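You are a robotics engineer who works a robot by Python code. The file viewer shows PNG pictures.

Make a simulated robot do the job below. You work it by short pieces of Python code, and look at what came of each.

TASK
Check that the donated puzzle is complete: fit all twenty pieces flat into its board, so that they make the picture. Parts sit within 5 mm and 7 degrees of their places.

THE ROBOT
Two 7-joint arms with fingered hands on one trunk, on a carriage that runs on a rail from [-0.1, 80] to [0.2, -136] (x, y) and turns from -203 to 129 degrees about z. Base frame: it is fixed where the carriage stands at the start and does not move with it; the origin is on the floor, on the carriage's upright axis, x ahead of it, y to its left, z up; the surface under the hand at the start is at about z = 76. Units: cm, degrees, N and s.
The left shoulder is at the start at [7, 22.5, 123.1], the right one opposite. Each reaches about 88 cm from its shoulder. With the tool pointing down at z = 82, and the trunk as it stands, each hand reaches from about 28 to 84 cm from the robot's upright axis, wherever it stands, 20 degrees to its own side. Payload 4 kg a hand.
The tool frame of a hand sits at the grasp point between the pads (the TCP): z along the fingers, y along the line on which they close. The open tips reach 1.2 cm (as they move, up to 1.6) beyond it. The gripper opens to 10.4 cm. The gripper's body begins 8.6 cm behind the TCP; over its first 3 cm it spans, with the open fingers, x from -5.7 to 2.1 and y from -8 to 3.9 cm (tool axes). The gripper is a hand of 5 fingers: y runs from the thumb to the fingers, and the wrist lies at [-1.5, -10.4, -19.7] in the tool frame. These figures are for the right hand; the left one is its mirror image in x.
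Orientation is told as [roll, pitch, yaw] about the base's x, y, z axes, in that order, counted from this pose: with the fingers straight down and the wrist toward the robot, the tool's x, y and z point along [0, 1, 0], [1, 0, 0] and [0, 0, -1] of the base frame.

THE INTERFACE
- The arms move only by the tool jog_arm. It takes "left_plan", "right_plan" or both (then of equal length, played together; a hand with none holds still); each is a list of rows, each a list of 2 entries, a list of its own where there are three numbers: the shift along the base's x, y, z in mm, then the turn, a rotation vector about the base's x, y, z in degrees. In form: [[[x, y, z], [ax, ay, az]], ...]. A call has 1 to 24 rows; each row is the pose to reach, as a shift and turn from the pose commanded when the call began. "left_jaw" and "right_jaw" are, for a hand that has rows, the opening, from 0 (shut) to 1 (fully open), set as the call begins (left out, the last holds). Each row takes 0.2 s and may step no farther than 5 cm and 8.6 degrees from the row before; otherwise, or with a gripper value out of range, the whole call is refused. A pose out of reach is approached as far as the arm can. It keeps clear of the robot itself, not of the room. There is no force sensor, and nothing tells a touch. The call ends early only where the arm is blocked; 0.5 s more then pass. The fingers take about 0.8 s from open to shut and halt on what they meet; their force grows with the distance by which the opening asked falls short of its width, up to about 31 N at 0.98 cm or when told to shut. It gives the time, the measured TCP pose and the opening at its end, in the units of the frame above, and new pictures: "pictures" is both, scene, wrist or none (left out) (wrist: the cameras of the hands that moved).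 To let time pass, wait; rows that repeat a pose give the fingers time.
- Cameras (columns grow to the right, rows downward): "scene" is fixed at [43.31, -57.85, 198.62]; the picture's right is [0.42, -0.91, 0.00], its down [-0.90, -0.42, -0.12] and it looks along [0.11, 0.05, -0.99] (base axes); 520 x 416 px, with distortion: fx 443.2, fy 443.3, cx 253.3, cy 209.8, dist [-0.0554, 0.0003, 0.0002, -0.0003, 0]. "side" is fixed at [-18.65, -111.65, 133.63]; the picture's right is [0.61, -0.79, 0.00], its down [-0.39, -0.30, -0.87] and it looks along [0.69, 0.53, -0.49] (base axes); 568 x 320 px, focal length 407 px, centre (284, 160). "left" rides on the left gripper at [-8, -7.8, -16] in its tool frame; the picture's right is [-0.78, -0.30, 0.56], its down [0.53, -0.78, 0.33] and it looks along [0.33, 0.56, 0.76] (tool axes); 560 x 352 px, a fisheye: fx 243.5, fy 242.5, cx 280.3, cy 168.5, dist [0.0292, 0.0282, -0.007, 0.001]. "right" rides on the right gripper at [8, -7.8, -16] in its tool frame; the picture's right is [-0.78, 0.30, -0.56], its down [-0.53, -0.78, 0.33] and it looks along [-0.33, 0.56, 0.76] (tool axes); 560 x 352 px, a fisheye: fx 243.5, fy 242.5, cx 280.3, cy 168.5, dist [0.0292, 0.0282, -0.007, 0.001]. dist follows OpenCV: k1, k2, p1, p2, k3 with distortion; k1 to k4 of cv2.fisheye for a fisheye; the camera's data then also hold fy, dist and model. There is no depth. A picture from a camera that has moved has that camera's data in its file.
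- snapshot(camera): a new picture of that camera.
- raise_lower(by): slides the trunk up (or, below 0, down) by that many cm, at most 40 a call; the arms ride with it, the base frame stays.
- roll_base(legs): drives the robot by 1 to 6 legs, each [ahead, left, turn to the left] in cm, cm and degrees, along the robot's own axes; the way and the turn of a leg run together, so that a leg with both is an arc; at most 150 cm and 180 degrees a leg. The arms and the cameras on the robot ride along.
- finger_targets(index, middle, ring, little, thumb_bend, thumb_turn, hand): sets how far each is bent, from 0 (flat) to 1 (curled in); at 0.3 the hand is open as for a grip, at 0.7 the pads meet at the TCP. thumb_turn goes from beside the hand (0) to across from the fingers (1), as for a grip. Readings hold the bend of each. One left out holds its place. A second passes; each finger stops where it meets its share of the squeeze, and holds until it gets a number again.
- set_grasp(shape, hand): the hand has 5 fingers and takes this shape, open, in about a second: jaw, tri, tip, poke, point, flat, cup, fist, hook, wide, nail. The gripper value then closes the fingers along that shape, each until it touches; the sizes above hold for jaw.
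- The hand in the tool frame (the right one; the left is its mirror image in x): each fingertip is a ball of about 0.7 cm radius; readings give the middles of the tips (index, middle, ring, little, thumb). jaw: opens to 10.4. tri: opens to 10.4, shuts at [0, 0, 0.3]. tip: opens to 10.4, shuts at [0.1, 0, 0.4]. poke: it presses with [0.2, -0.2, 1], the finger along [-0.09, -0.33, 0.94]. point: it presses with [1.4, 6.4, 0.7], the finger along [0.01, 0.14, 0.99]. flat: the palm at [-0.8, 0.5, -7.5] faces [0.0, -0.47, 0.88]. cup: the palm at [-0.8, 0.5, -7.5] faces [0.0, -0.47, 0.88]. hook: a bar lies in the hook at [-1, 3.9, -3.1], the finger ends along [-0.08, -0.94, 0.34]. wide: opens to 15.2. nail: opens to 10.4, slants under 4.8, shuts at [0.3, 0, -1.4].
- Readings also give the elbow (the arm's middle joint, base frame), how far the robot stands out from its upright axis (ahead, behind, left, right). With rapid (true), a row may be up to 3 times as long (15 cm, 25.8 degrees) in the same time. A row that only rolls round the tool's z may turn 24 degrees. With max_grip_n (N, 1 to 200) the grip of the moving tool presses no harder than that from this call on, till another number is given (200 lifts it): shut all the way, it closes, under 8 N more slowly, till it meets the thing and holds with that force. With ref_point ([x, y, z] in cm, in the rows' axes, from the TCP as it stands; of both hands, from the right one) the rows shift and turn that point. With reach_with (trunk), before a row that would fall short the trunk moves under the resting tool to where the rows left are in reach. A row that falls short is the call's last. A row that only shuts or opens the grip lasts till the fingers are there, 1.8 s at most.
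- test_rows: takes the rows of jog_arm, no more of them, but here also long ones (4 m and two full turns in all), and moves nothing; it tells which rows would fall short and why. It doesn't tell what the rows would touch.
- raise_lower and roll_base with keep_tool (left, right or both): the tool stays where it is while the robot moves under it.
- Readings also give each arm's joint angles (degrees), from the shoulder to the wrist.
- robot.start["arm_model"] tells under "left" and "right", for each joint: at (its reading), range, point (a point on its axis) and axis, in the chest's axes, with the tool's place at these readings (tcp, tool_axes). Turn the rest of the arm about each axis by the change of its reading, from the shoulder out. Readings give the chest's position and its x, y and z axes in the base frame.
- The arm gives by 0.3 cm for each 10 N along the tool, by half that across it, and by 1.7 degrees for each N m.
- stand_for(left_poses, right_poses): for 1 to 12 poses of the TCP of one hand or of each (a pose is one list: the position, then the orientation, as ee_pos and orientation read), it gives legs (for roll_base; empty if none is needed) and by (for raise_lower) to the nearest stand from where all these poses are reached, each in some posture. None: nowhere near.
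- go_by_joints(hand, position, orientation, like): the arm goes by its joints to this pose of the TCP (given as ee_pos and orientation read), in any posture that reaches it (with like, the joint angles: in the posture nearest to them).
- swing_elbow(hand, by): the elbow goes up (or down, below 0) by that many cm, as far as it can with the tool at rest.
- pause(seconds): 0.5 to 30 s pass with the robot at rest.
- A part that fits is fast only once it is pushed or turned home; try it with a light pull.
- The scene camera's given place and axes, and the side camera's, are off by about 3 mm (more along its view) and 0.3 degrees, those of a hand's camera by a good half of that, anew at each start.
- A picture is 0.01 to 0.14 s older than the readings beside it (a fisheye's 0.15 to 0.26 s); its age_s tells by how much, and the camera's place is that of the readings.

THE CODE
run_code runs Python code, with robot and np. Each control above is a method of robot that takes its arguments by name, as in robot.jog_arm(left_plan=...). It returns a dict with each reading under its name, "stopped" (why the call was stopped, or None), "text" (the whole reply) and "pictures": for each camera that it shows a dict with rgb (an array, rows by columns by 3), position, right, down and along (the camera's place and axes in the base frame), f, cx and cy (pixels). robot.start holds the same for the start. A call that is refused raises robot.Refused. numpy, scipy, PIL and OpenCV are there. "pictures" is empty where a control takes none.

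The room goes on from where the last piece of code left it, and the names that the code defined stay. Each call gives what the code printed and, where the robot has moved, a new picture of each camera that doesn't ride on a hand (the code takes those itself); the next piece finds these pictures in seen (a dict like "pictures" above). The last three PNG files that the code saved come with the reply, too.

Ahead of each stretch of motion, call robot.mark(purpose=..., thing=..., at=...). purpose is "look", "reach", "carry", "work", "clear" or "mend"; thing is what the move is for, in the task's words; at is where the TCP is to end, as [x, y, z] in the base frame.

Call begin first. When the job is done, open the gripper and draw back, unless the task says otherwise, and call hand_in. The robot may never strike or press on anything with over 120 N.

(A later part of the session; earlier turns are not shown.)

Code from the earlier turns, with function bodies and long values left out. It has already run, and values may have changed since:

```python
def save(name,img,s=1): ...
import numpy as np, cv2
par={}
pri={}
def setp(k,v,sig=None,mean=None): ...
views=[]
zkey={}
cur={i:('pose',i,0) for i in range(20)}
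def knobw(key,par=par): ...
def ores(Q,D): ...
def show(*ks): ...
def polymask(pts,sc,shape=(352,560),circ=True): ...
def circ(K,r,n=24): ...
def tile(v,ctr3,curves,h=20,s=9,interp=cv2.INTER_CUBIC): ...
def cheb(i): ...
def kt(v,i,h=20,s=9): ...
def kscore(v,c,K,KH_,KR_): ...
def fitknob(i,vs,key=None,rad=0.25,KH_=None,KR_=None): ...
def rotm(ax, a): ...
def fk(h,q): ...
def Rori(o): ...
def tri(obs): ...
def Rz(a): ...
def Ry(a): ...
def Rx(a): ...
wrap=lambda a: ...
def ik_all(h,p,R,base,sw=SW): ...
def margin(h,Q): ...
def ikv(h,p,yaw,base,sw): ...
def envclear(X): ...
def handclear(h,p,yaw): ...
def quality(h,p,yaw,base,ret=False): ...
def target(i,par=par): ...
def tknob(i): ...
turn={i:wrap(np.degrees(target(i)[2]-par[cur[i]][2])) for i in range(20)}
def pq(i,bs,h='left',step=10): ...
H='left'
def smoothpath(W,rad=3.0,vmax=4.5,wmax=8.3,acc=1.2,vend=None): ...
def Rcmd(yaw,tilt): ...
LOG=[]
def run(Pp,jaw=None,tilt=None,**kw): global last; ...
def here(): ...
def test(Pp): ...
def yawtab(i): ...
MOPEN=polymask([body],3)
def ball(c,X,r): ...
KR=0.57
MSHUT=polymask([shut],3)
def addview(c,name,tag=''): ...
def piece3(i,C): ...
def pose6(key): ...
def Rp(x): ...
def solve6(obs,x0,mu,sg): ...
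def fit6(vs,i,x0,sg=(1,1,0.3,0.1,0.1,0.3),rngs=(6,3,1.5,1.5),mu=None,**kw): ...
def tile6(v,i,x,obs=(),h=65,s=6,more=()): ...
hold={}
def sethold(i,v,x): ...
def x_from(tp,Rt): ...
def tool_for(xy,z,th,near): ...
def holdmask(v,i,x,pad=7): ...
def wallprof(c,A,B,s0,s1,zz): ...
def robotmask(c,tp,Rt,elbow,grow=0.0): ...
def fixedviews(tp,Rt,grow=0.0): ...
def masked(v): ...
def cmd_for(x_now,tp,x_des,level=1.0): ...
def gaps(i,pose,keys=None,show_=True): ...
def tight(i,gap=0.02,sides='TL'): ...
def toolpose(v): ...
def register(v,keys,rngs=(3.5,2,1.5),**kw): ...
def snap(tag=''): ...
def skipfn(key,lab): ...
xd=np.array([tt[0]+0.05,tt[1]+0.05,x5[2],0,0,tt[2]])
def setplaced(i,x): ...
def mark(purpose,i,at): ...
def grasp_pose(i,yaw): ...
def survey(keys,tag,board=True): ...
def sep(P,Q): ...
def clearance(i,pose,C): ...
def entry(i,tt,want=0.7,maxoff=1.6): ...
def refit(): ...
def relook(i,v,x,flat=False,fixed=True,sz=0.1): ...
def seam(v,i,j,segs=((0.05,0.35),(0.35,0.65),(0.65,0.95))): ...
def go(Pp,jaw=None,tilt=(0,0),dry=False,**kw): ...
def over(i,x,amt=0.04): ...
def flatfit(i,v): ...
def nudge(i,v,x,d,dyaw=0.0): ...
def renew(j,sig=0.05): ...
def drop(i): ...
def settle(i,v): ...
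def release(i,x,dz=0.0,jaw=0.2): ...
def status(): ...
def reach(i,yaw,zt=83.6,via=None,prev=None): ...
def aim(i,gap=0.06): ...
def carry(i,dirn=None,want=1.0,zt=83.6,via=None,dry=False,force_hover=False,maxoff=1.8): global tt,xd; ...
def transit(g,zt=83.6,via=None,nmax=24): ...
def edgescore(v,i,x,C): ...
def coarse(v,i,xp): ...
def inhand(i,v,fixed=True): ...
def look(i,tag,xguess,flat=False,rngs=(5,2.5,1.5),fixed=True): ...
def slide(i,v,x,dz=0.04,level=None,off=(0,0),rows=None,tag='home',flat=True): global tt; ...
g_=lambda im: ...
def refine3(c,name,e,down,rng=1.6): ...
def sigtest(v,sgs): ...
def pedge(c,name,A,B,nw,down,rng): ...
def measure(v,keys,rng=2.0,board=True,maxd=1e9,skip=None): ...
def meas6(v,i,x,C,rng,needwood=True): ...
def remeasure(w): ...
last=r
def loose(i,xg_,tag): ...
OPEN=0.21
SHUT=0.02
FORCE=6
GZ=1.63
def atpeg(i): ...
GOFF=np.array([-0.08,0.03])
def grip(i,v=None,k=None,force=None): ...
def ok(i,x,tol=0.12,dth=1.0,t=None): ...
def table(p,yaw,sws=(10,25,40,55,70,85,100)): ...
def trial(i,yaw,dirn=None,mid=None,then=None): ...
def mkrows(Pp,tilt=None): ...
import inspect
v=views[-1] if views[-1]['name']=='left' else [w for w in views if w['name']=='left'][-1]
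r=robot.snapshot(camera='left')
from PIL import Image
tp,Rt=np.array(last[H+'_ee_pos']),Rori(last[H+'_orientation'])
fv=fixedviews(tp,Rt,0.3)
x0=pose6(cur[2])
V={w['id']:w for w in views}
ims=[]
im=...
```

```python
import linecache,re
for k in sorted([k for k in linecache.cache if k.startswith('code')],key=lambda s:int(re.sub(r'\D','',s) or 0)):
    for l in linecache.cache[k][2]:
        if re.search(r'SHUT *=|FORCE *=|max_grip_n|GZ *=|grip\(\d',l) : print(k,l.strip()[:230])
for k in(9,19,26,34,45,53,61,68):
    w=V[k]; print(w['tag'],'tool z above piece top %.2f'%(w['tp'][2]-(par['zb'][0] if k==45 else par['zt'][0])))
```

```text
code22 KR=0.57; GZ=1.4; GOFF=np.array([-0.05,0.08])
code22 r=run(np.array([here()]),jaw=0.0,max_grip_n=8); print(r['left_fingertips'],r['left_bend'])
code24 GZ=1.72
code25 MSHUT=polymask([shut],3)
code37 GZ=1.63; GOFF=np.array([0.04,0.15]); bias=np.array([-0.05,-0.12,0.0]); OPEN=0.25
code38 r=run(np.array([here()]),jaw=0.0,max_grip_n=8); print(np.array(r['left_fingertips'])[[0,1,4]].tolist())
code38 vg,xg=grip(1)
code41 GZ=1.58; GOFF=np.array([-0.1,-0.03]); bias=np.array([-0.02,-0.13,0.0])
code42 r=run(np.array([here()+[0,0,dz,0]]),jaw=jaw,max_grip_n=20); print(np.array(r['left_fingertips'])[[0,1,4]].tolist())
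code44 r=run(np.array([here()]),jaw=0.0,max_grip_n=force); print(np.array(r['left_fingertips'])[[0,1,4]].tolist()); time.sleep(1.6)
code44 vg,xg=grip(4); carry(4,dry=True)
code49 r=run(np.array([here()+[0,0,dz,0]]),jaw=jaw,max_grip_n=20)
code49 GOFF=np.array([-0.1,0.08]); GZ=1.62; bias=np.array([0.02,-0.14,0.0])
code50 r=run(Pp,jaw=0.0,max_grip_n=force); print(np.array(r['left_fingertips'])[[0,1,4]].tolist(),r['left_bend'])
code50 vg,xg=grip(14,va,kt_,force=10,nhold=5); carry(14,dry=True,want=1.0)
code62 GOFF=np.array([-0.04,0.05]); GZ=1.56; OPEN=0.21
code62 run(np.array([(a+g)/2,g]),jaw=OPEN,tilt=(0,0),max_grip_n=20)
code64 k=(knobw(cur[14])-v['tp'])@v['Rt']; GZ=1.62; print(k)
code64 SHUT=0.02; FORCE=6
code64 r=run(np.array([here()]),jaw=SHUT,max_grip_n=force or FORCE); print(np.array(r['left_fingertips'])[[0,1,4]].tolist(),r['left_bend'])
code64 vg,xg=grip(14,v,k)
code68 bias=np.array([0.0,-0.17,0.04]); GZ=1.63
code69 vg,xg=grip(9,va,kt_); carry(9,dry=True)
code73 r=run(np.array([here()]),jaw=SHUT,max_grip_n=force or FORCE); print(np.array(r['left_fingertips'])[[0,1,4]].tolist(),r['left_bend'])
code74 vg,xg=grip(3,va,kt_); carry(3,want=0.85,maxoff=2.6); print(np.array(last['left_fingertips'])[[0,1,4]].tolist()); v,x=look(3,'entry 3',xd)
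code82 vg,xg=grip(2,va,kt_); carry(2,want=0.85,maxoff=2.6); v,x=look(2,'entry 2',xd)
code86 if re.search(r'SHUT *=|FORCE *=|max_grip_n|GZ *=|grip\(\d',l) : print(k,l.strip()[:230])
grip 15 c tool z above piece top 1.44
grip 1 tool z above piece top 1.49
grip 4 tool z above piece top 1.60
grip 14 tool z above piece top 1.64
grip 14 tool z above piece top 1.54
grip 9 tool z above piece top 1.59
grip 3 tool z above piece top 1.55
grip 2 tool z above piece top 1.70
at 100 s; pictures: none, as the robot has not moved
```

```python
x0=np.array([76.4,-24.254,par['zt'][0],0,0,np.radians(-104.26)])
x1,o=fit6([fv[1]],2,x0,sg=(.5,.5,0.005,0.002,0.002,0.3),rngs=(2,2,1.5))
key=('pose',2,1); setp(key,x1[[0,1,5]],np.array([.1,.1,.04])); zkey[key]='zt'; cur[2]=key; hold.clear()
turn[2]=wrap(np.degrees(target(2)[2]-x1[5])); print(turn[2])
GZ=1.55; SHUT=0.01; bias=np.array([0.0,0.02,-0.16])
def grip(i,v=None,k=None,force=None):
    if k is not None:
        e=k-np.r_[GOFF,GZ]
        if abs(e[0])>0.19 or abs(e[1])>0.3 or not -0.11<e[2]<0.075:
            d=v['Rt']@e; d[2]=d[2]*0.9; print('correct',d.round(2)); run(np.array([here()+[*(d*[1.1,1.1,1]),0]]))
    r=run(np.array([here()]),jaw=SHUT,max_grip_n=force or FORCE); print(np.array(r['left_fingertips'])[[0,1,4]].tolist(),r['left_bend'])
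    v=snap('grip %d'%i); x0=pose6(cur[i]); v['mask']=holdmask(v,i,x0); register(v,[k for j,k in cur.items() if j!=i],rngs=(6,3,1.5),skip=skipfn)
    vh=dict(v,mask=MSHUT); x,o=fit6([vh],i,x0,sg=(1,1,0.02,0.008,0.008,0.3)); print('moved by',(x-x0)[:3].round(2),np.degrees(x-x0)[3:].round(1)); sethold(i,v,x); v['obs']=[]
    save('b.png',np.hstack([g_(tile6(vh,i,x,o,48,5)),g_(tile(v,v['tp']+v['Rt']@np.array([0,0.1,0.5]),[],30,8))]))
    assert r['left_gripper_width']<0.9 and len(o)>=4
    return v,x
g=grasp_pose(2,-62); mark('mend',2,g); go(transit(g,83.6),jaw=OPEN,max_grip_n=20)
v=snap('around 2'); v['mask']=MOPEN; register(v,[k for j,k in cur.items() if j!=2],rngs=(6,3,1.5),skip=skipfn)
x2,o=fit6([dict(v,mask=MOPEN)],2,pose6(cur[2]),sg=(.3,.3,0.01,0.003,0.003,0.2),rngs=(4,2,1.5)); par[cur[2]]=x2[[0,1,5]]; pri[cur[2]]=(x2[[0,1,5]],np.array([.05,.05,.02]))
va=v; kt_=(knobw(cur[2])-v['tp'])@v['Rt']; print('peg foot in tool',kt_.round(2)); save('a.png',g_(tile6(dict(v,mask=MOPEN),2,x2,o,55,5)))
```

```text
fit6 2 n 8 rms 0.17 [ 76.346 -24.182  76.731] [   0.01   -0.01 -100.62] sd [0.026 0.028 0.005] [0.11 0.11 0.73]
100.6192277001262
rows 18 clear 4.9 max turn 7.9 every row is in reach
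t=104.5 rows=18 pos [76.38, -23.97, 78.21] err [ 0.02  0.07 -0.23] ori [0.0, 0.1, -61.9] dyaw 0.10 w 2.02 q [56, 58, -83, 37, 139, -50, -83] elb [44.0, -15.0, 112.0] cz 123.07
reg 70 around 2 n 28 res 0.08 tool-cmd [ 0.003  0.008 -0.165] [-0.07  0.06  0.21] | read-cmd [ 0.02  0.07 -0.23] [0.09 0.05 0.1 ] sd [0.019 0.019 0.013]
fit6 2 n 6 rms 0.05 [ 76.362 -24.167  76.731] [ -0.02  -0.01 -99.67] sd [0.009 0.011 0.01 ] [0.17 0.17 0.26]
peg foot in tool [-0.05  0.01  1.54]
at 105 s; pictures: scene, side, a.png
```

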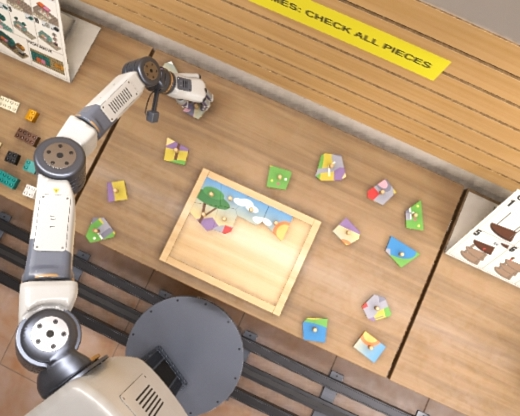

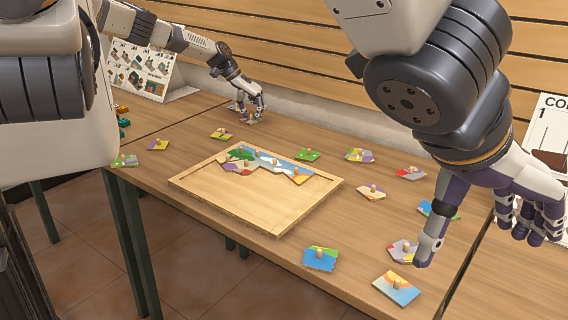

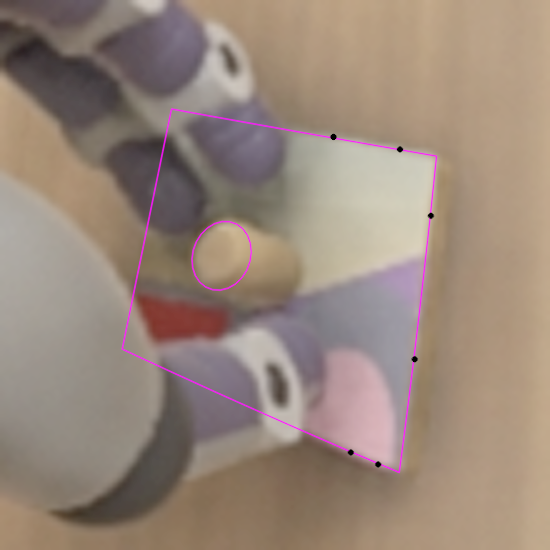

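```python
vg,xg=grip(2,va,kt_)
```

```text
t=105.6 rows=1 pos [76.38, -23.93, 78.22] err [ 0.02  0.11 -0.22] ori [0.0, 0.1, -61.9] dyaw 0.10 w 0.3 q [56, 58, -83, 37, 139, -50, -82] elb [44.0, -15.0, 112.0] cz 123.07
[[-0.89, 0.93, 0.4], [0.94, 0.88, 0.4], [0.03, -0.99, 0.32]] [0.68, 0.69, 0.95, 0.97, 0.69, 1.0]
reg 71 grip 2 n 28 res 0.09 tool-cmd [-0.001  0.013 -0.091] [-0.01  0.02  0.23] | read-cmd [ 0.02  0.11 -0.22] [0.09 0.05 0.1 ] sd [0.019 0.02  0.013]
fit6 2 n 6 rms 0.03 [ 76.333 -24.162  76.729] [   0.01   -0.01 -101.54] sd [0.014 0.01  0.019] [0.42 0.44 0.26]
moved by [-0.03  0.01 -0.  ] [ 0.  -0.  -1.9]
peg foot in tool [-0.075 -0.     1.622]
at 106 s; pictures: scene, side, b.png
```

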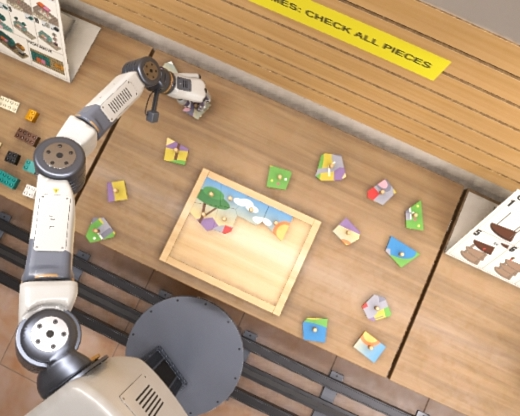

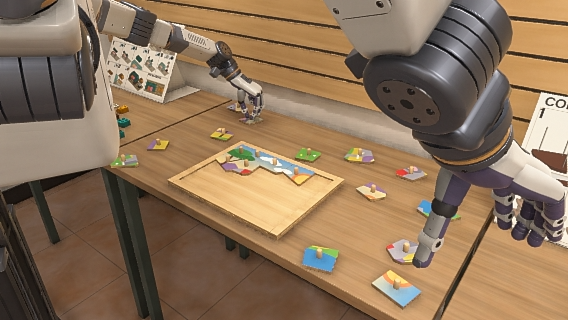

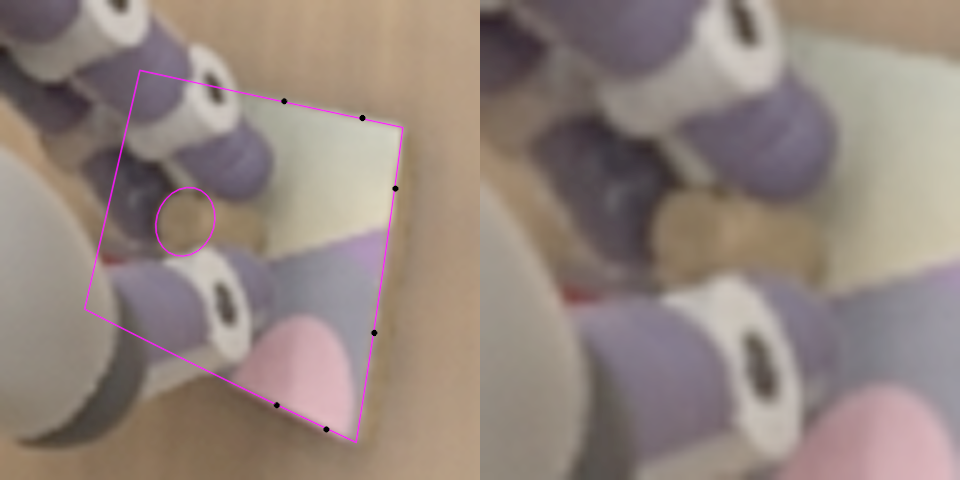

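```python
bias=np.array([-0.04,0.03,-0.03]); carry(2,want=0.85,maxoff=2.6); print(np.array(last['left_fingertips'])[[0,1,4]].tolist()); v,x=look(2,'entry 2',xd)
```

```text
aim 2 offset from nominal mm [0.6 1.3] 0.00 deg
gaps mm 2 3:1.1/1.3 4:1.0/0.7
entry offset [-0.85 -0.85] clearance 0.87
low [ 49.38 -52.14  79.66  39.76]
rows 17 clear 4.9 max turn 8.3 every row is in reach
t=109.6 rows=17 pos [49.16, -52.12, 79.49] err [-0.22  0.02 -0.17] ori [-0.1, 0.0, 39.4] dyaw -0.36 w 0.2 q [56, 35, -92, 107, 34, -108, 142] elb [46.0, -27.0, 107.0] cz 123.05
[[-0.95, 0.86, 0.48], [0.91, 0.8, 0.48], [0.03, -0.99, 0.32]]
reg 72 entry 2 n 74 res 0.10 tool-cmd [-0.161 -0.002  0.129] [-0.29 -0.1  -0.27] | read-cmd [-0.22  0.02 -0.17] [-0.08 -0.06 -0.36] sd [0.012 0.011 0.005]
pred [ 49.35  -52.152  78.166] [-0.26 -0.07 -0.27]
fit6 2 n 6 rms 0.05 [ 49.501 -52.035  78.148] [-0.49  0.02 -3.09] sd [0.015 0.037 0.061] [1.75 1.22 0.51]
fit6 2 n 10 rms 0.22 [ 49.51  -52.02   78.063] [-1.54 -0.92 -3.52] sd [0.013 0.033 0.057] [1.78 0.88 0.37]
gaps mm 2 3:7.0/10.1 4:6.6/9.9
peg foot in tool [-0.07  0.21  1.72] lowest edge above floor 0.20
at 110 s; pictures: scene, side, a.png
```

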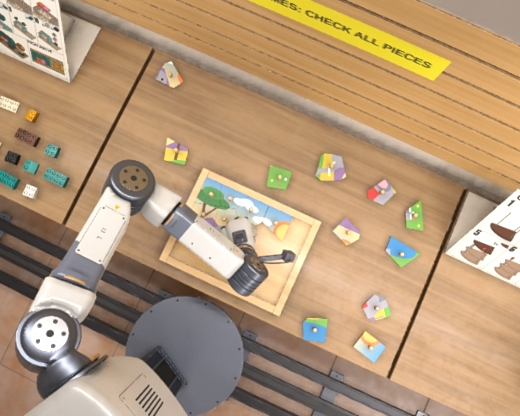

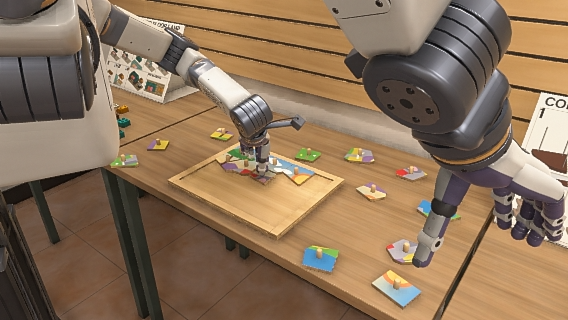

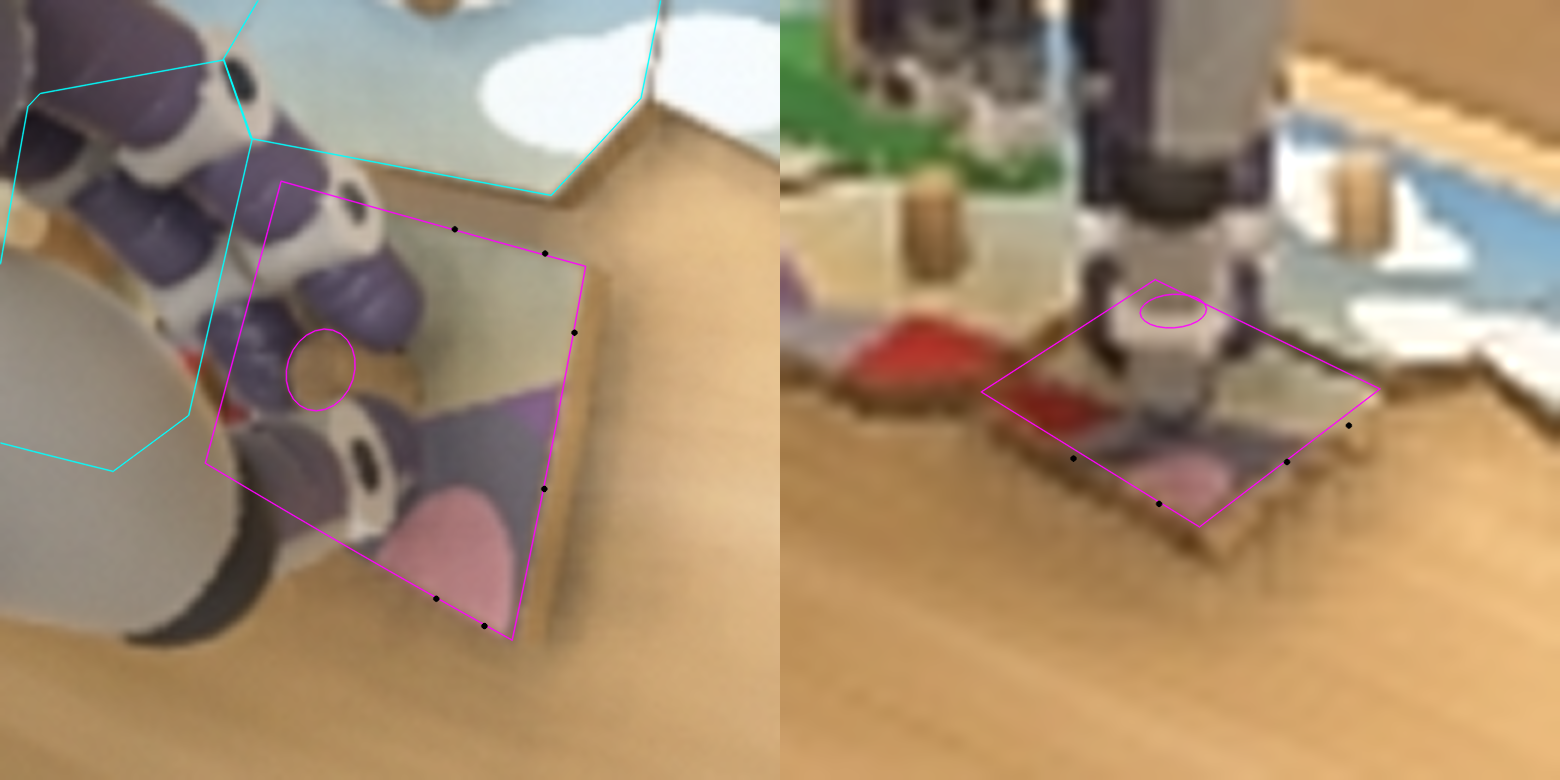

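```python
x=np.array([49.505,-52.03,78.12,*np.radians([-0.8,-0.3,-3.25])]); v,x=slide(2,v,x,dz=0.05,off=(0.08,0.05),level=0); print(ok(2,x))
```

```text
aim 2 offset from nominal mm [0.6 1.3] 0.00 deg
step [ 0.9   0.8  -0.31  3.25] tilt [-0.  0.]
peg foot in tool [-0.074  0.197  1.667]
t=110.4 rows=3 pos [50.09, -51.4, 79.31] err [-0.19 -0.06 -0.04] ori [-0.2, 0.0, 43.2] dyaw 0.19 w 0.2 q [55, 35, -91, 106, 35, -108, 143] elb [46.0, -26.0, 107.0] cz 123.05
[[-0.95, 0.86, 0.48], [0.92, 0.67, 0.39], [0.03, -0.99, 0.32]]
reg 73 home 2 n 78 res 0.09 tool-cmd [-0.231 -0.179 -0.067] [-0.25 -0.09 -0.7 ] | read-cmd [-0.19 -0.06 -0.04] [-0.13 -0.18  0.19] sd [0.011 0.01  0.004]
pred [ 50.328 -51.39   77.611] [-0.77 -0.26 -0.43]
fit6 2 n 4 rms 0.01 [ 50.282 -51.484  77.757] [-0.   -0.01 -0.25] sd [0.017 0.01  0.01 ] [0.23 0.23 0.34]
gaps mm 2 3:3.2/3.6 4:1.0/1.0
aim 2 offset from nominal mm [0.6 1.3] 0.00 deg
from aim mm [-0.3 -2.2] from nominal [ 0.3 -1. ] -0.24 deg height 0.00
False
at 110 s; pictures: scene, side, a.png
```

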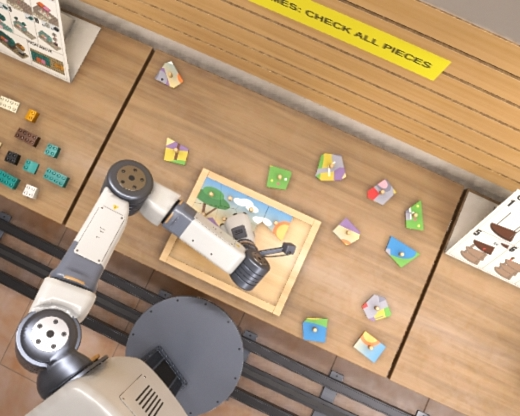

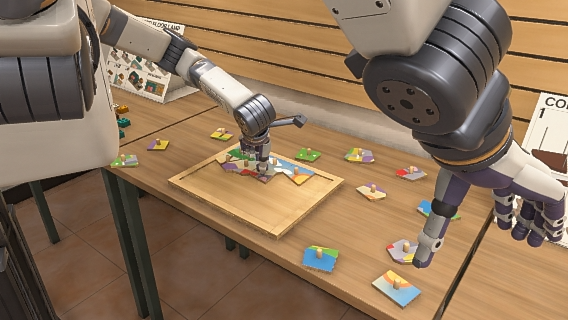

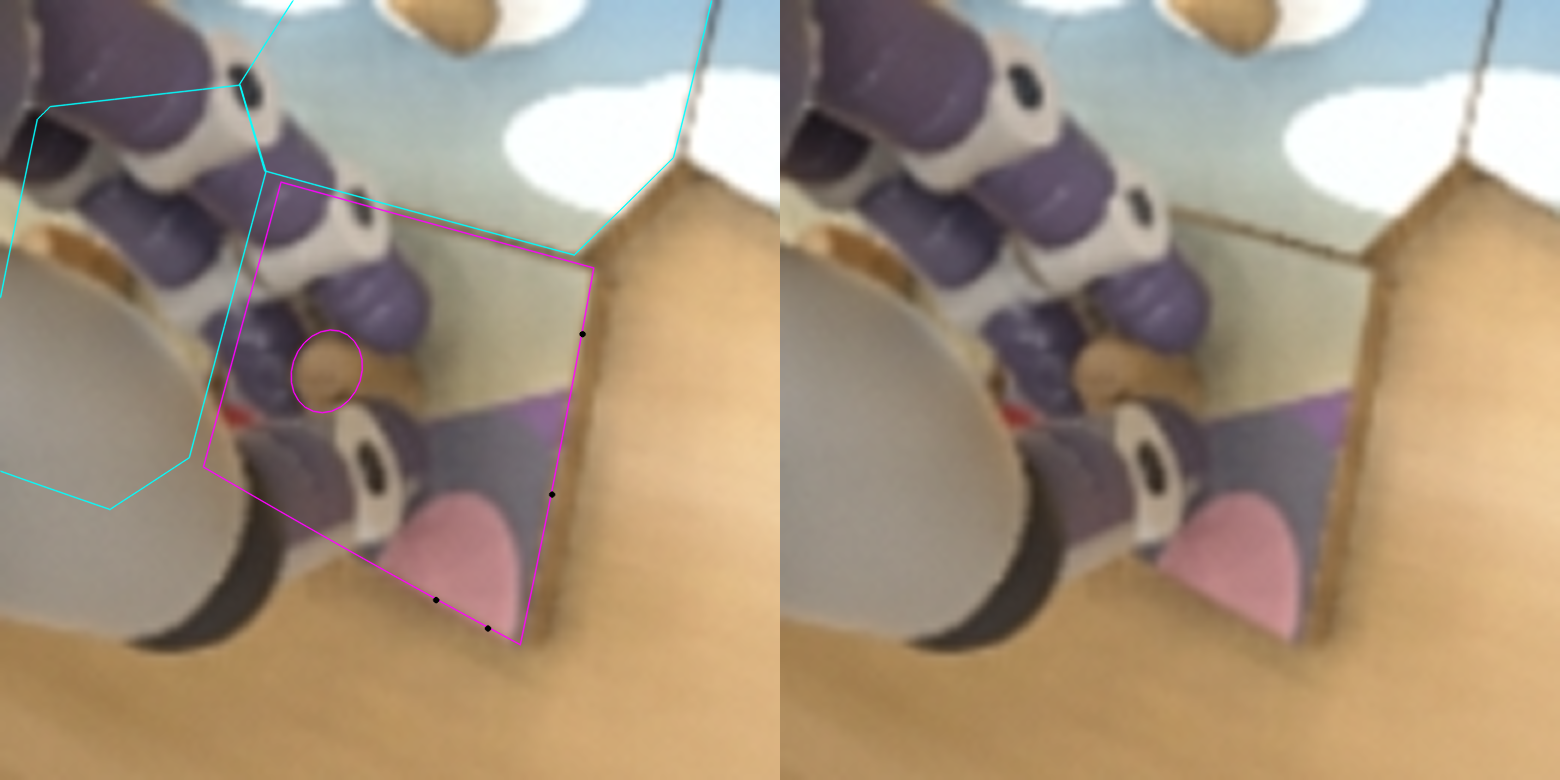

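```python
v,x=nudge(2,v,x,[0.05,0.26,0.07],0.2)
if ok(2,x): vr=release(2,x); status()
```

```text
peg foot in tool [-0.114  0.1    1.522]
t=111.0 rows=1 pos [50.2, -51.18, 79.26] err [-0.13 -0.1  -0.16] ori [-0.2, 0.0, 42.9] dyaw -0.31 w 0.35 q [55, 36, -91, 106, 35, -108, 143] elb [46.0, -26.0, 107.0] cz 123.05
reg 74 nudge 2 n 78 res 0.12 tool-cmd [-0.112 -0.083 -0.122] [-0.21 -0.1  -0.21] | read-cmd [-0.13 -0.1  -0.16] [-0.13 -0.18 -0.31] sd [0.011 0.01  0.004]
pred [ 50.451 -51.124  77.773] [ 0.04 -0.02  0.44]
fit6 2 n 4 rms 0.02 [ 50.417 -51.136  77.757] [ 0.    0.01 -0.29] sd [0.017 0.01  0.01 ] [0.23 0.23 0.33]
gaps mm 2 3:-0.2/0.2 4:-0.1/-0.1
aim 2 offset from nominal mm [0.6 1.3] 0.00 deg
from aim mm [1.  1.3] from nominal [1.6 2.5] -0.29 deg height -0.00
t=112.3 rows=1 pos [50.32, -51.03, 79.38] err [-0.01  0.05 -0.04] ori [-0.2, 0.1, 43.1] dyaw -0.11 w 2.22 q [55, 36, -91, 106, 35, -108, 143] elb [46.0, -26.0, 107.0] cz 123.05
reg 75 released 2 n 78 res 0.12 tool-cmd [-0.043 -0.034 -0.133] [-0.22 -0.14 -0.19] | read-cmd [-0.01  0.05 -0.04] [-0.2  -0.11 -0.11] sd [0.011 0.01  0.004]
neighbours moved mm {3: [0.0, 0.0, 0.0], 4: [0.1, -0.3, 0.0]}
shift on release mm [-0.1 -0.2] 0.20 deg
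gaps mm 2 3:0.1/0.3 4:0.1/-0.0
off nominal mm/deg 15:(0.7,0.5,0.0) 1:(0.6,1.5,-0.1) 4:(0.5,2.2,-0.2) 14:(0.7,2.1,0.2) 9:(1.1,0.5,-0.2) 3:(1.2,1.4,0.2) 2:(1.6,2.3,-0.1)
at 112 s; pictures: scene, side, a.png, b.png
```

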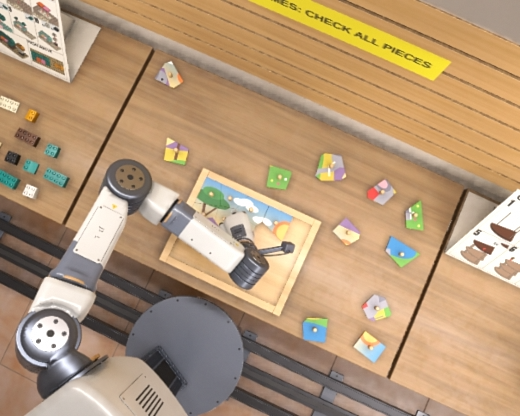

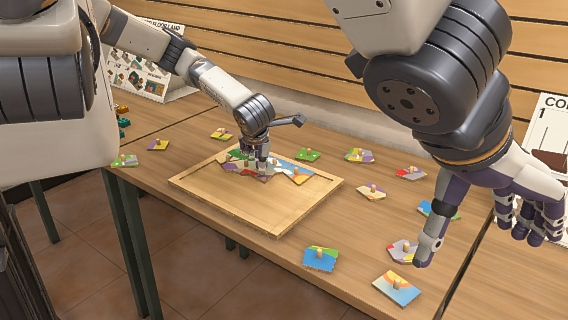

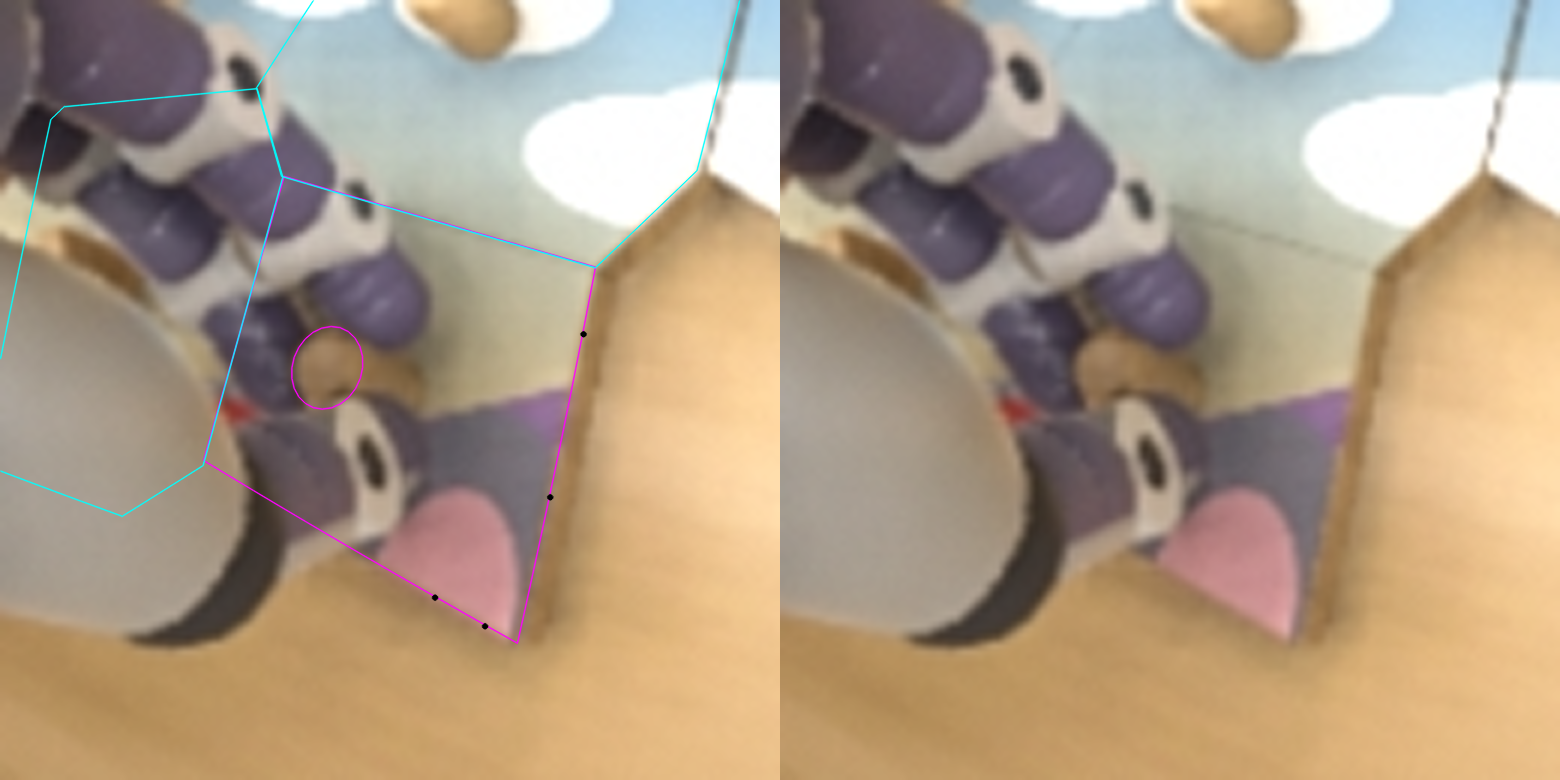

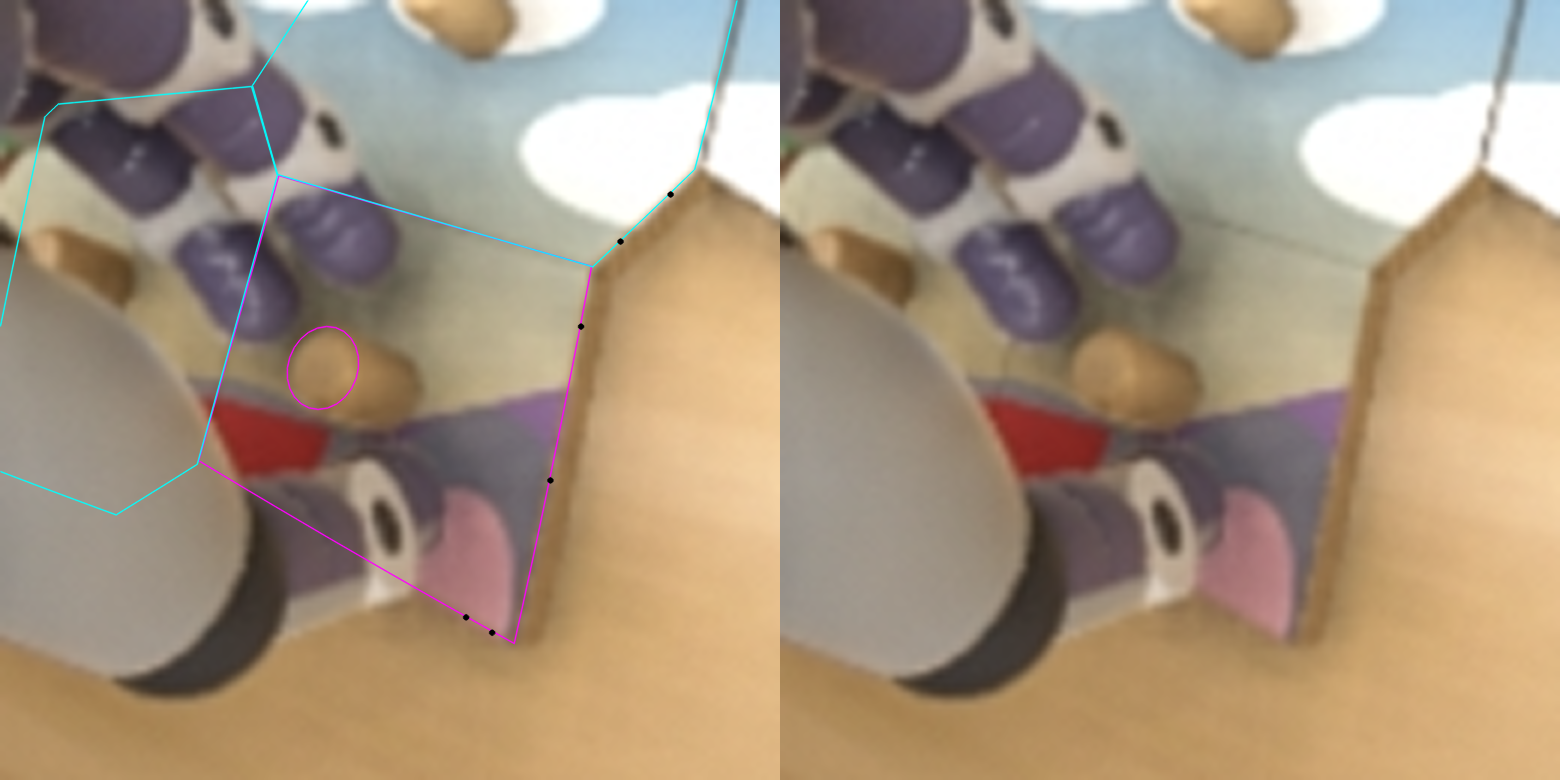

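```python
print(yawtab(0)); 
for yw in(0,10,20,-20,-40): trial(0,yw)
print(yawtab(10)); print(yawtab(8))
```

```text
-20:7 -10:18 0:24 10:25 20:22 30:16 40:12 50:8 60:2
0 0 -> 13 None clear 1.3 every row is in reach
0 10 -> 23 None clear 1.4 every row is in reach
0 20 -> 33 None clear 1.5 every row is in reach
0 -20 -> -7 None clear 0.6 every row is in reach
0 -40 -> -27 None clear -0.2 left hand would fall short: row 5, 6, 7 (row 5: the arm is stretched; short by 0.7 cm and 1.0 degrees; another posture of the arm reaches the last pose; with reach_with the robot looks for a place fro
-90:33 -80:30 -70:27 -60:24 -50:21 -40:19 -30:16 -20:14 -10:13 0:12 10:12 20:12 30:13 40:14 50:16 60:11 70:8 80:3 100:0 110:5
-90:22 -80:20 -70:17 -60:15 -50:12 -40:10 -30:9 -20:7 -10:6 0:6 10:6 20:6 30:7 40:9 50:9 60:3 80:3 90:9
at 112 s; pictures: scene, side
```

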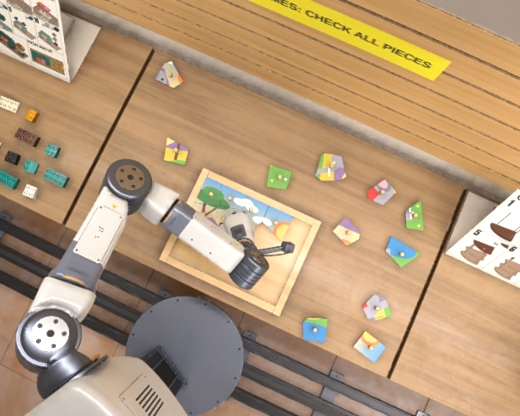

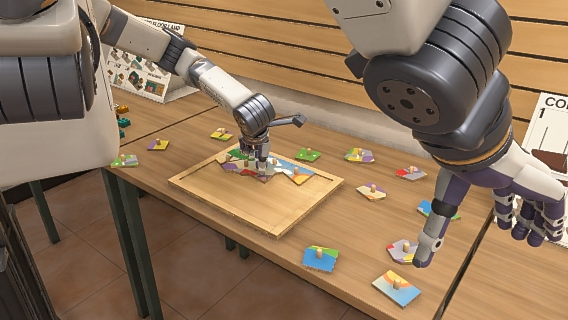

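```python
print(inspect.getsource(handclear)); print(knobw(cur[0])); 
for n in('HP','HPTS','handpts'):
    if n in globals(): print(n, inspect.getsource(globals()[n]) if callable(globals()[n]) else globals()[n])
w=V[26]; Image.fromarray(w['c']['rgb']).resize((840,528),Image.LANCZOS).save('a.png')
for yw in(10,20,30,40): g=grasp_pose(0,yw); print(yw,handclear(H,g[None,:3],g[None,3]))
```

```text
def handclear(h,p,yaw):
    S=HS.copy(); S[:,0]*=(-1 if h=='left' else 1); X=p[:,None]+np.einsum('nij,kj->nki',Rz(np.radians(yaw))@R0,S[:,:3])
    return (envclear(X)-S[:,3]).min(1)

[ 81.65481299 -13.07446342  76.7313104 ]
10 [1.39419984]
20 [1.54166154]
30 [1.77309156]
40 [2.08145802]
at 112 s; pictures: a.png
```

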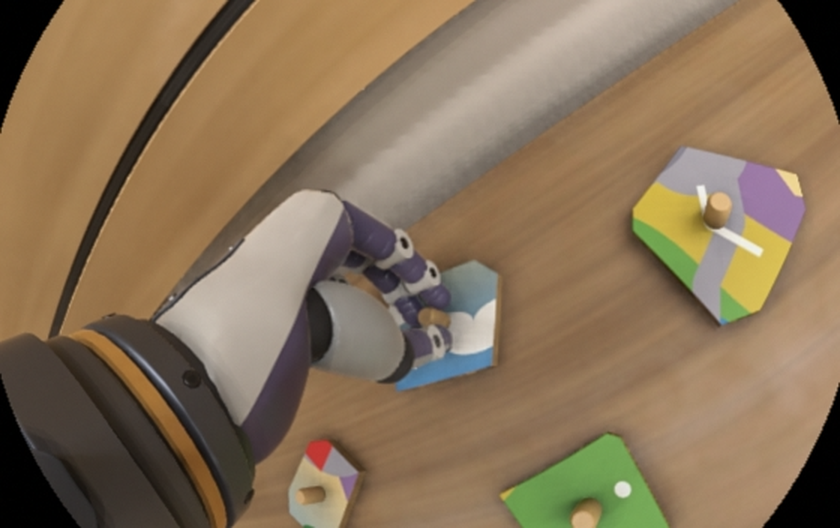

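```python
bias=np.array([0.0,0.0,-0.15]); va,kt_=reach(0,24,prev=2)
```

```text
rows 16 clear 1.7 max turn 1.7 every row is in reach
t=115.9 rows=16 pos [81.5, -13.19, 78.2] err [-0.09 -0.18 -0.23] ori [-0.1, -0.1, 23.7] dyaw -0.30 w 2.21 q [58, 62, -90, 46, 62, -33, 60] elb [44.0, -13.0, 114.0] cz 123.06
reg 76 around 0 n 6 res 0.15 tool-cmd [-0.077  0.023 -0.288] [-0.1   0.01 -0.29] | read-cmd [-0.09 -0.18 -0.23] [-0.05 -0.13 -0.3 ] sd [0.038 0.038 0.066]
peg shift [ 0.09 -0.13] peg foot in tool [-0.281  0.12   1.412] tips [[-0.93, 1.71, 0.42], [0.92, 1.83, 0.42], [-0.03, -1.84, 0.34]]
board moved? [0.004 0.01 ] 0.020 deg sd [0.0096 0.0099 0.0007]
N 2948 robust chi 0.54 le72:74/0.08px le75:82/0.09px le76:6/0.13px si77:12/0.13px sc78:10/0.09px
zt 76.740 zr 77.522 zb 77.762 g 0.059 HW [23.928 31.943] bin [24.103 32.146] cam [ 0.0075 -0.0429 -0.4537 -0.0013 -0.002  -0.0008]
gaps mm 2 3:-0.0/0.2 4:0.2/0.1
off nominal mm/deg 15:(0.6,0.4,-0.0) 1:(0.5,1.5,-0.1) 4:(0.5,2.2,-0.2) 14:(0.6,2.2,0.2) 9:(1.1,0.5,-0.2) 3:(1.1,1.2,0.3) 2:(1.5,2.3,-0.1) 
reg 76 around 0 n 6 res 0.13 tool-cmd [-0.073  0.009 -0.298] [-0.11  0.01 -0.28] | read-cmd [-0.09 -0.18 -0.23] [-0.05 -0.13 -0.3 ] sd [0.038 0.038 0.066]
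peg foot in tool [-0.26  0.11  1.39]
at 116 s; pictures: scene, side, a.png
```

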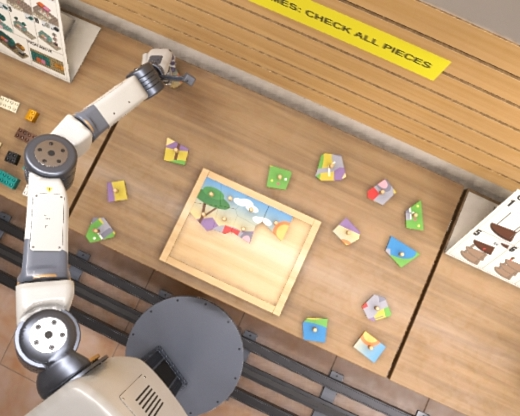

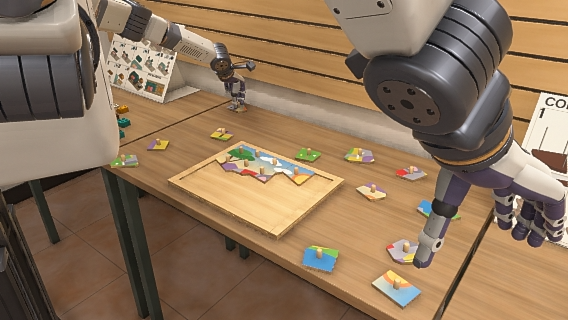

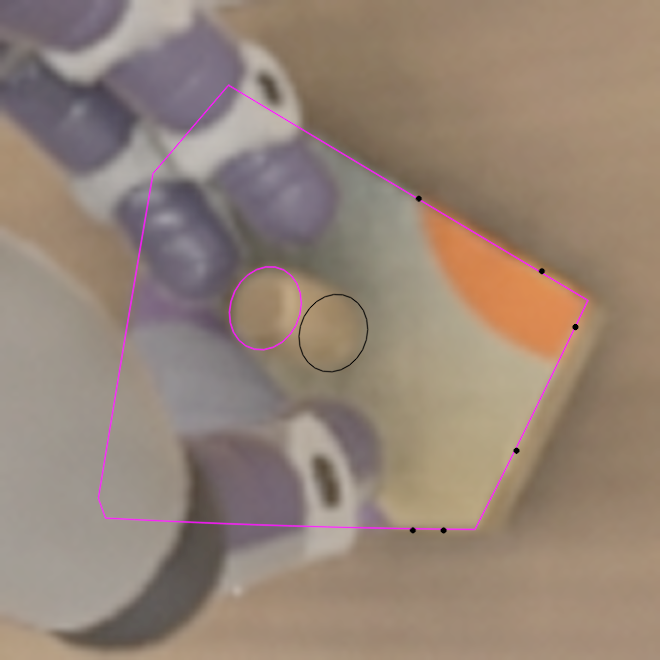

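```python
vg,xg=grip(0,va,np.array([-0.245,0.12,1.435]))
```

```text
correct [ 0.15 -0.11  0.1 ]
t=116.5 rows=1 pos [81.74, -13.17, 78.35] err [-0.02 -0.03 -0.18] ori [-0.1, 0.1, 23.8] dyaw -0.20 w 2.21 q [59, 61, -89, 46, 62, -34, 60] elb [44.0, -13.0, 114.0] cz 123.05
t=117.8 rows=1 pos [81.74, -13.17, 78.38] err [-0.02 -0.03 -0.15] ori [-0.1, 0.1, 23.8] dyaw -0.20 w 0.29 q [59, 61, -89, 46, 62, -34, 60] elb [44.0, -13.0, 114.0] cz 123.06
[[-0.84, 0.89, 0.39], [0.88, 0.97, 0.38], [0.03, -1.01, 0.29]] [0.68, 0.68, 0.95, 0.96, 0.69, 1.0]
Traceback (most recent call last):
  File "code96", line 1, in <module>
    vg,xg=grip(0,va,np.array([-0.245,0.12,1.435]))
          ~~~~^^^^^^^^^^^^^^^^^^^^^^^^^^^^^^^^^^^^
  File "code88", line 12, in grip
    v=snap('grip %d'%i); x0=pose6(cur[i]); v['mask']=holdmask(v,i,x0); register(v,[k for j,k in cur.items() if j!=i],rngs=(6,3,1.5),skip=skipfn)
                                                                       ~~~~~~~~^^^^^^^^^^^^^^^^^^^^^^^^^^^^^^^^^^^^^^^^^^^^^^^^^^^^^^^^^^^^^^^^^
  File "code34", line 8, in register
    measure(v,keys,rng=rng,**kw); BA([v],free=lambda k:k==('view',v['id']),verbose=False,cov=True,it=4)
                                  ~~^^^^^^^^^^^^^^^^^^^^^^^^^^^^^^^^^^^^^^^^^^^^^^^^^^^^^^^^^^^^^^^^^^^
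  File "code9", line 90, in BA
    F=np.where(fr)[0]; N,K=S.shape
                       ^^^
ValueError: not enough values to unpack (expected 2, got 1)
at 118 s; pictures: scene, side
```

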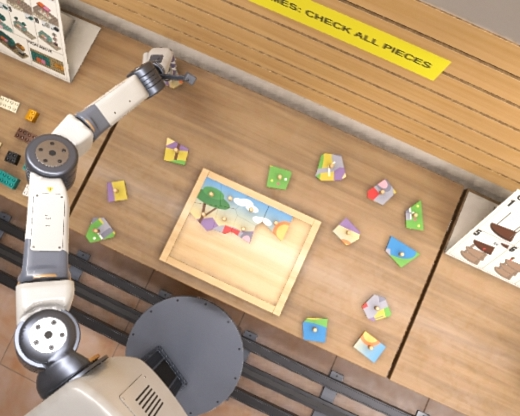

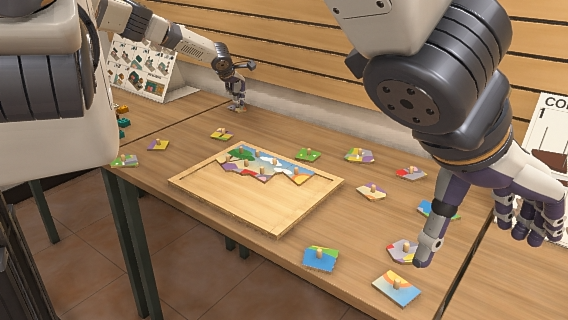

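```python
_register=register
def register(v,keys,rngs=(3.5,2,1.5),**kw):
    measure(v,keys,rng=rngs[0],**kw)
    if len(v['obs'])>=3: return _register(v,keys,rngs,**kw)
    v['obs']=[]; v['tp'],v['Rt']=toolpose(v); v['err']=v['tp']-v['cmd'][:3]; print('no landmarks; tool-cmd',v['err'].round(2))
def aftergrip(i,v):
    x0=pose6(cur[i]); v['mask']=holdmask(v,i,x0); register(v,[k for j,k in cur.items() if j!=i],rngs=(6,3,1.5),skip=skipfn); few=len(v['obs'])<10
    vh=dict(v,mask=MSHUT); x,o=fit6([vh],i,x0,sg=(1,1,0.1 if few else 0.02,0.008,0.008,0.3)); print('moved by',(x-x0)[:3].round(2),np.degrees(x-x0)[3:].round(1)); sethold(i,v,x); v['obs']=[]
    save('b.png',np.hstack([g_(tile6(vh,i,x,o,60,4)),g_(tile(v,v['tp']+v['Rt']@np.array([0,0.1,0.5]),[],30,8))]))
    assert last['left_gripper_width']<0.9 and len(o)>=4
    return v,x
def grip(i,v=None,k=None,force=None):
    if k is not None:
        e=k-np.r_[GOFF,GZ]
        if abs(e[0])>0.19 or abs(e[1])>0.3 or not -0.13<e[2]<0.075:
            d=v['Rt']@e; d[2]=d[2]*0.8; print('correct',d.round(2)); run(np.array([here()+[*(d*[1.1,1.1,1]),0]]))
    r=run(np.array([here()]),jaw=SHUT,max_grip_n=force or FORCE); print(np.array(r['left_fingertips'])[[0,1,4]].tolist(),r['left_bend'])
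    return aftergrip(i,snap('grip %d'%i))
vg,xg=aftergrip(0,views[-1]); carry(0,want=0.85,maxoff=2.6,dry=True)
```

```text
no landmarks; tool-cmd [ 0.02 -0.08 -0.23]
fit6 0 n 6 rms 0.08 [ 81.792 -12.811  76.864] [ -0.22   0.02 -15.5 ] sd [0.015 0.025 0.066] [0.44 0.44 0.27]
moved by [ 0.02 -0.13  0.12] [-0.2  0.  -1.4]
peg foot in tool [-0.08  -0.088  1.444]
aim 0 offset from nominal mm [0.7 1.8] 0.01 deg
gaps mm 0 2:1.7/1.6 4:1.5/1.4 14:0.9/1.1
entry offset [-1.15 -0.88] clearance 0.85
low [ 49.61 -58.67  79.61  39.32]
rows 18 clear 1.5 max turn 1.2 every row is in reach
at 118 s; pictures: scene, side, b.png
```

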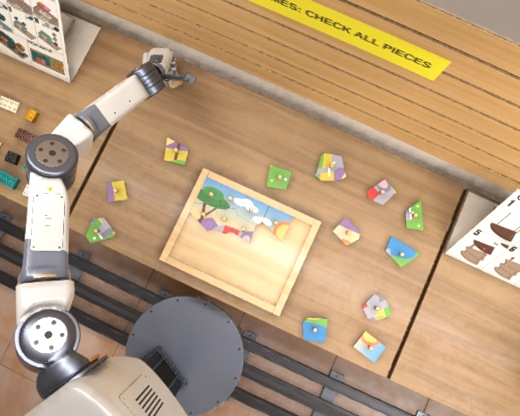

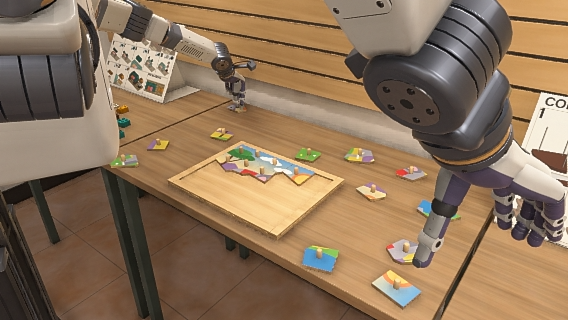

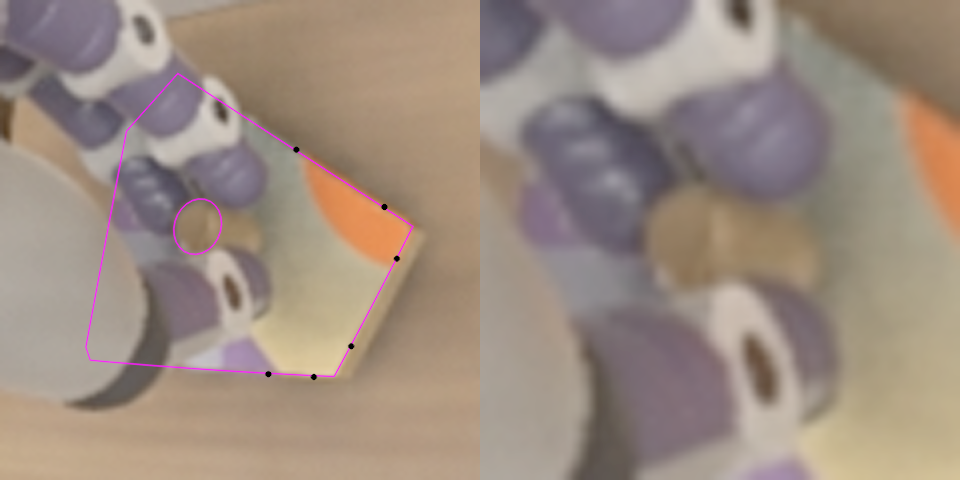

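```python
bias=np.array([-0.1,0.0,0.0]); carry(0,want=0.85,maxoff=2.6); print(np.array(last['left_fingertips'])[[0,1,4]].tolist()); v,x=look(0,'entry 0',xd)
```

```text
aim 0 offset from nominal mm [0.7 1.8] 0.01 deg
gaps mm 0 2:1.7/1.6 4:1.5/1.4 14:0.9/1.1
entry offset [-1.15 -0.88] clearance 0.85
low [ 49.71 -58.67  79.46  39.32]
rows 18 clear 1.5 max turn 1.2 every row is in reach
t=121.9 rows=18 pos [49.49, -58.75, 79.34] err [-0.22 -0.08 -0.12] ori [0.0, -0.1, 39.3] dyaw -0.02 w 0.31 q [57, 24, -91, 96, 35, -109, 140] elb [46.0, -33.0, 106.0] cz 123.03
[[-0.94, 0.81, 0.35], [0.86, 0.91, 0.43], [-0.05, -0.9, 0.31]]
reg 80 entry 0 n 68 res 0.09 tool-cmd [-0.131 -0.036 -0.168] [0.03 0.   0.06] | read-cmd [-0.22 -0.08 -0.12] [ 0.06 -0.08 -0.02] sd [0.012 0.013 0.006]
pred [ 49.477 -58.305  77.844] [-0.03  0.03  0.06]
fit6 0 n 6 rms 0.04 [ 49.576 -58.225  77.841] [0.26 0.25 3.44] sd [0.018 0.029 0.073] [1.25 1.24 0.4 ]
fit6 0 n 10 rms 0.09 [ 49.597 -58.198  77.736] [-0.46 -1.23  3.09] sd [0.016 0.022 0.061] [0.92 1.11 0.38]
gaps mm 0 2:10.1/7.2 4:14.3/13.2 14:9.9/6.2
peg foot in tool [-0.09  0.1   1.55] lowest edge above floor -0.12
at 122 s; pictures: scene, side, a.png
```

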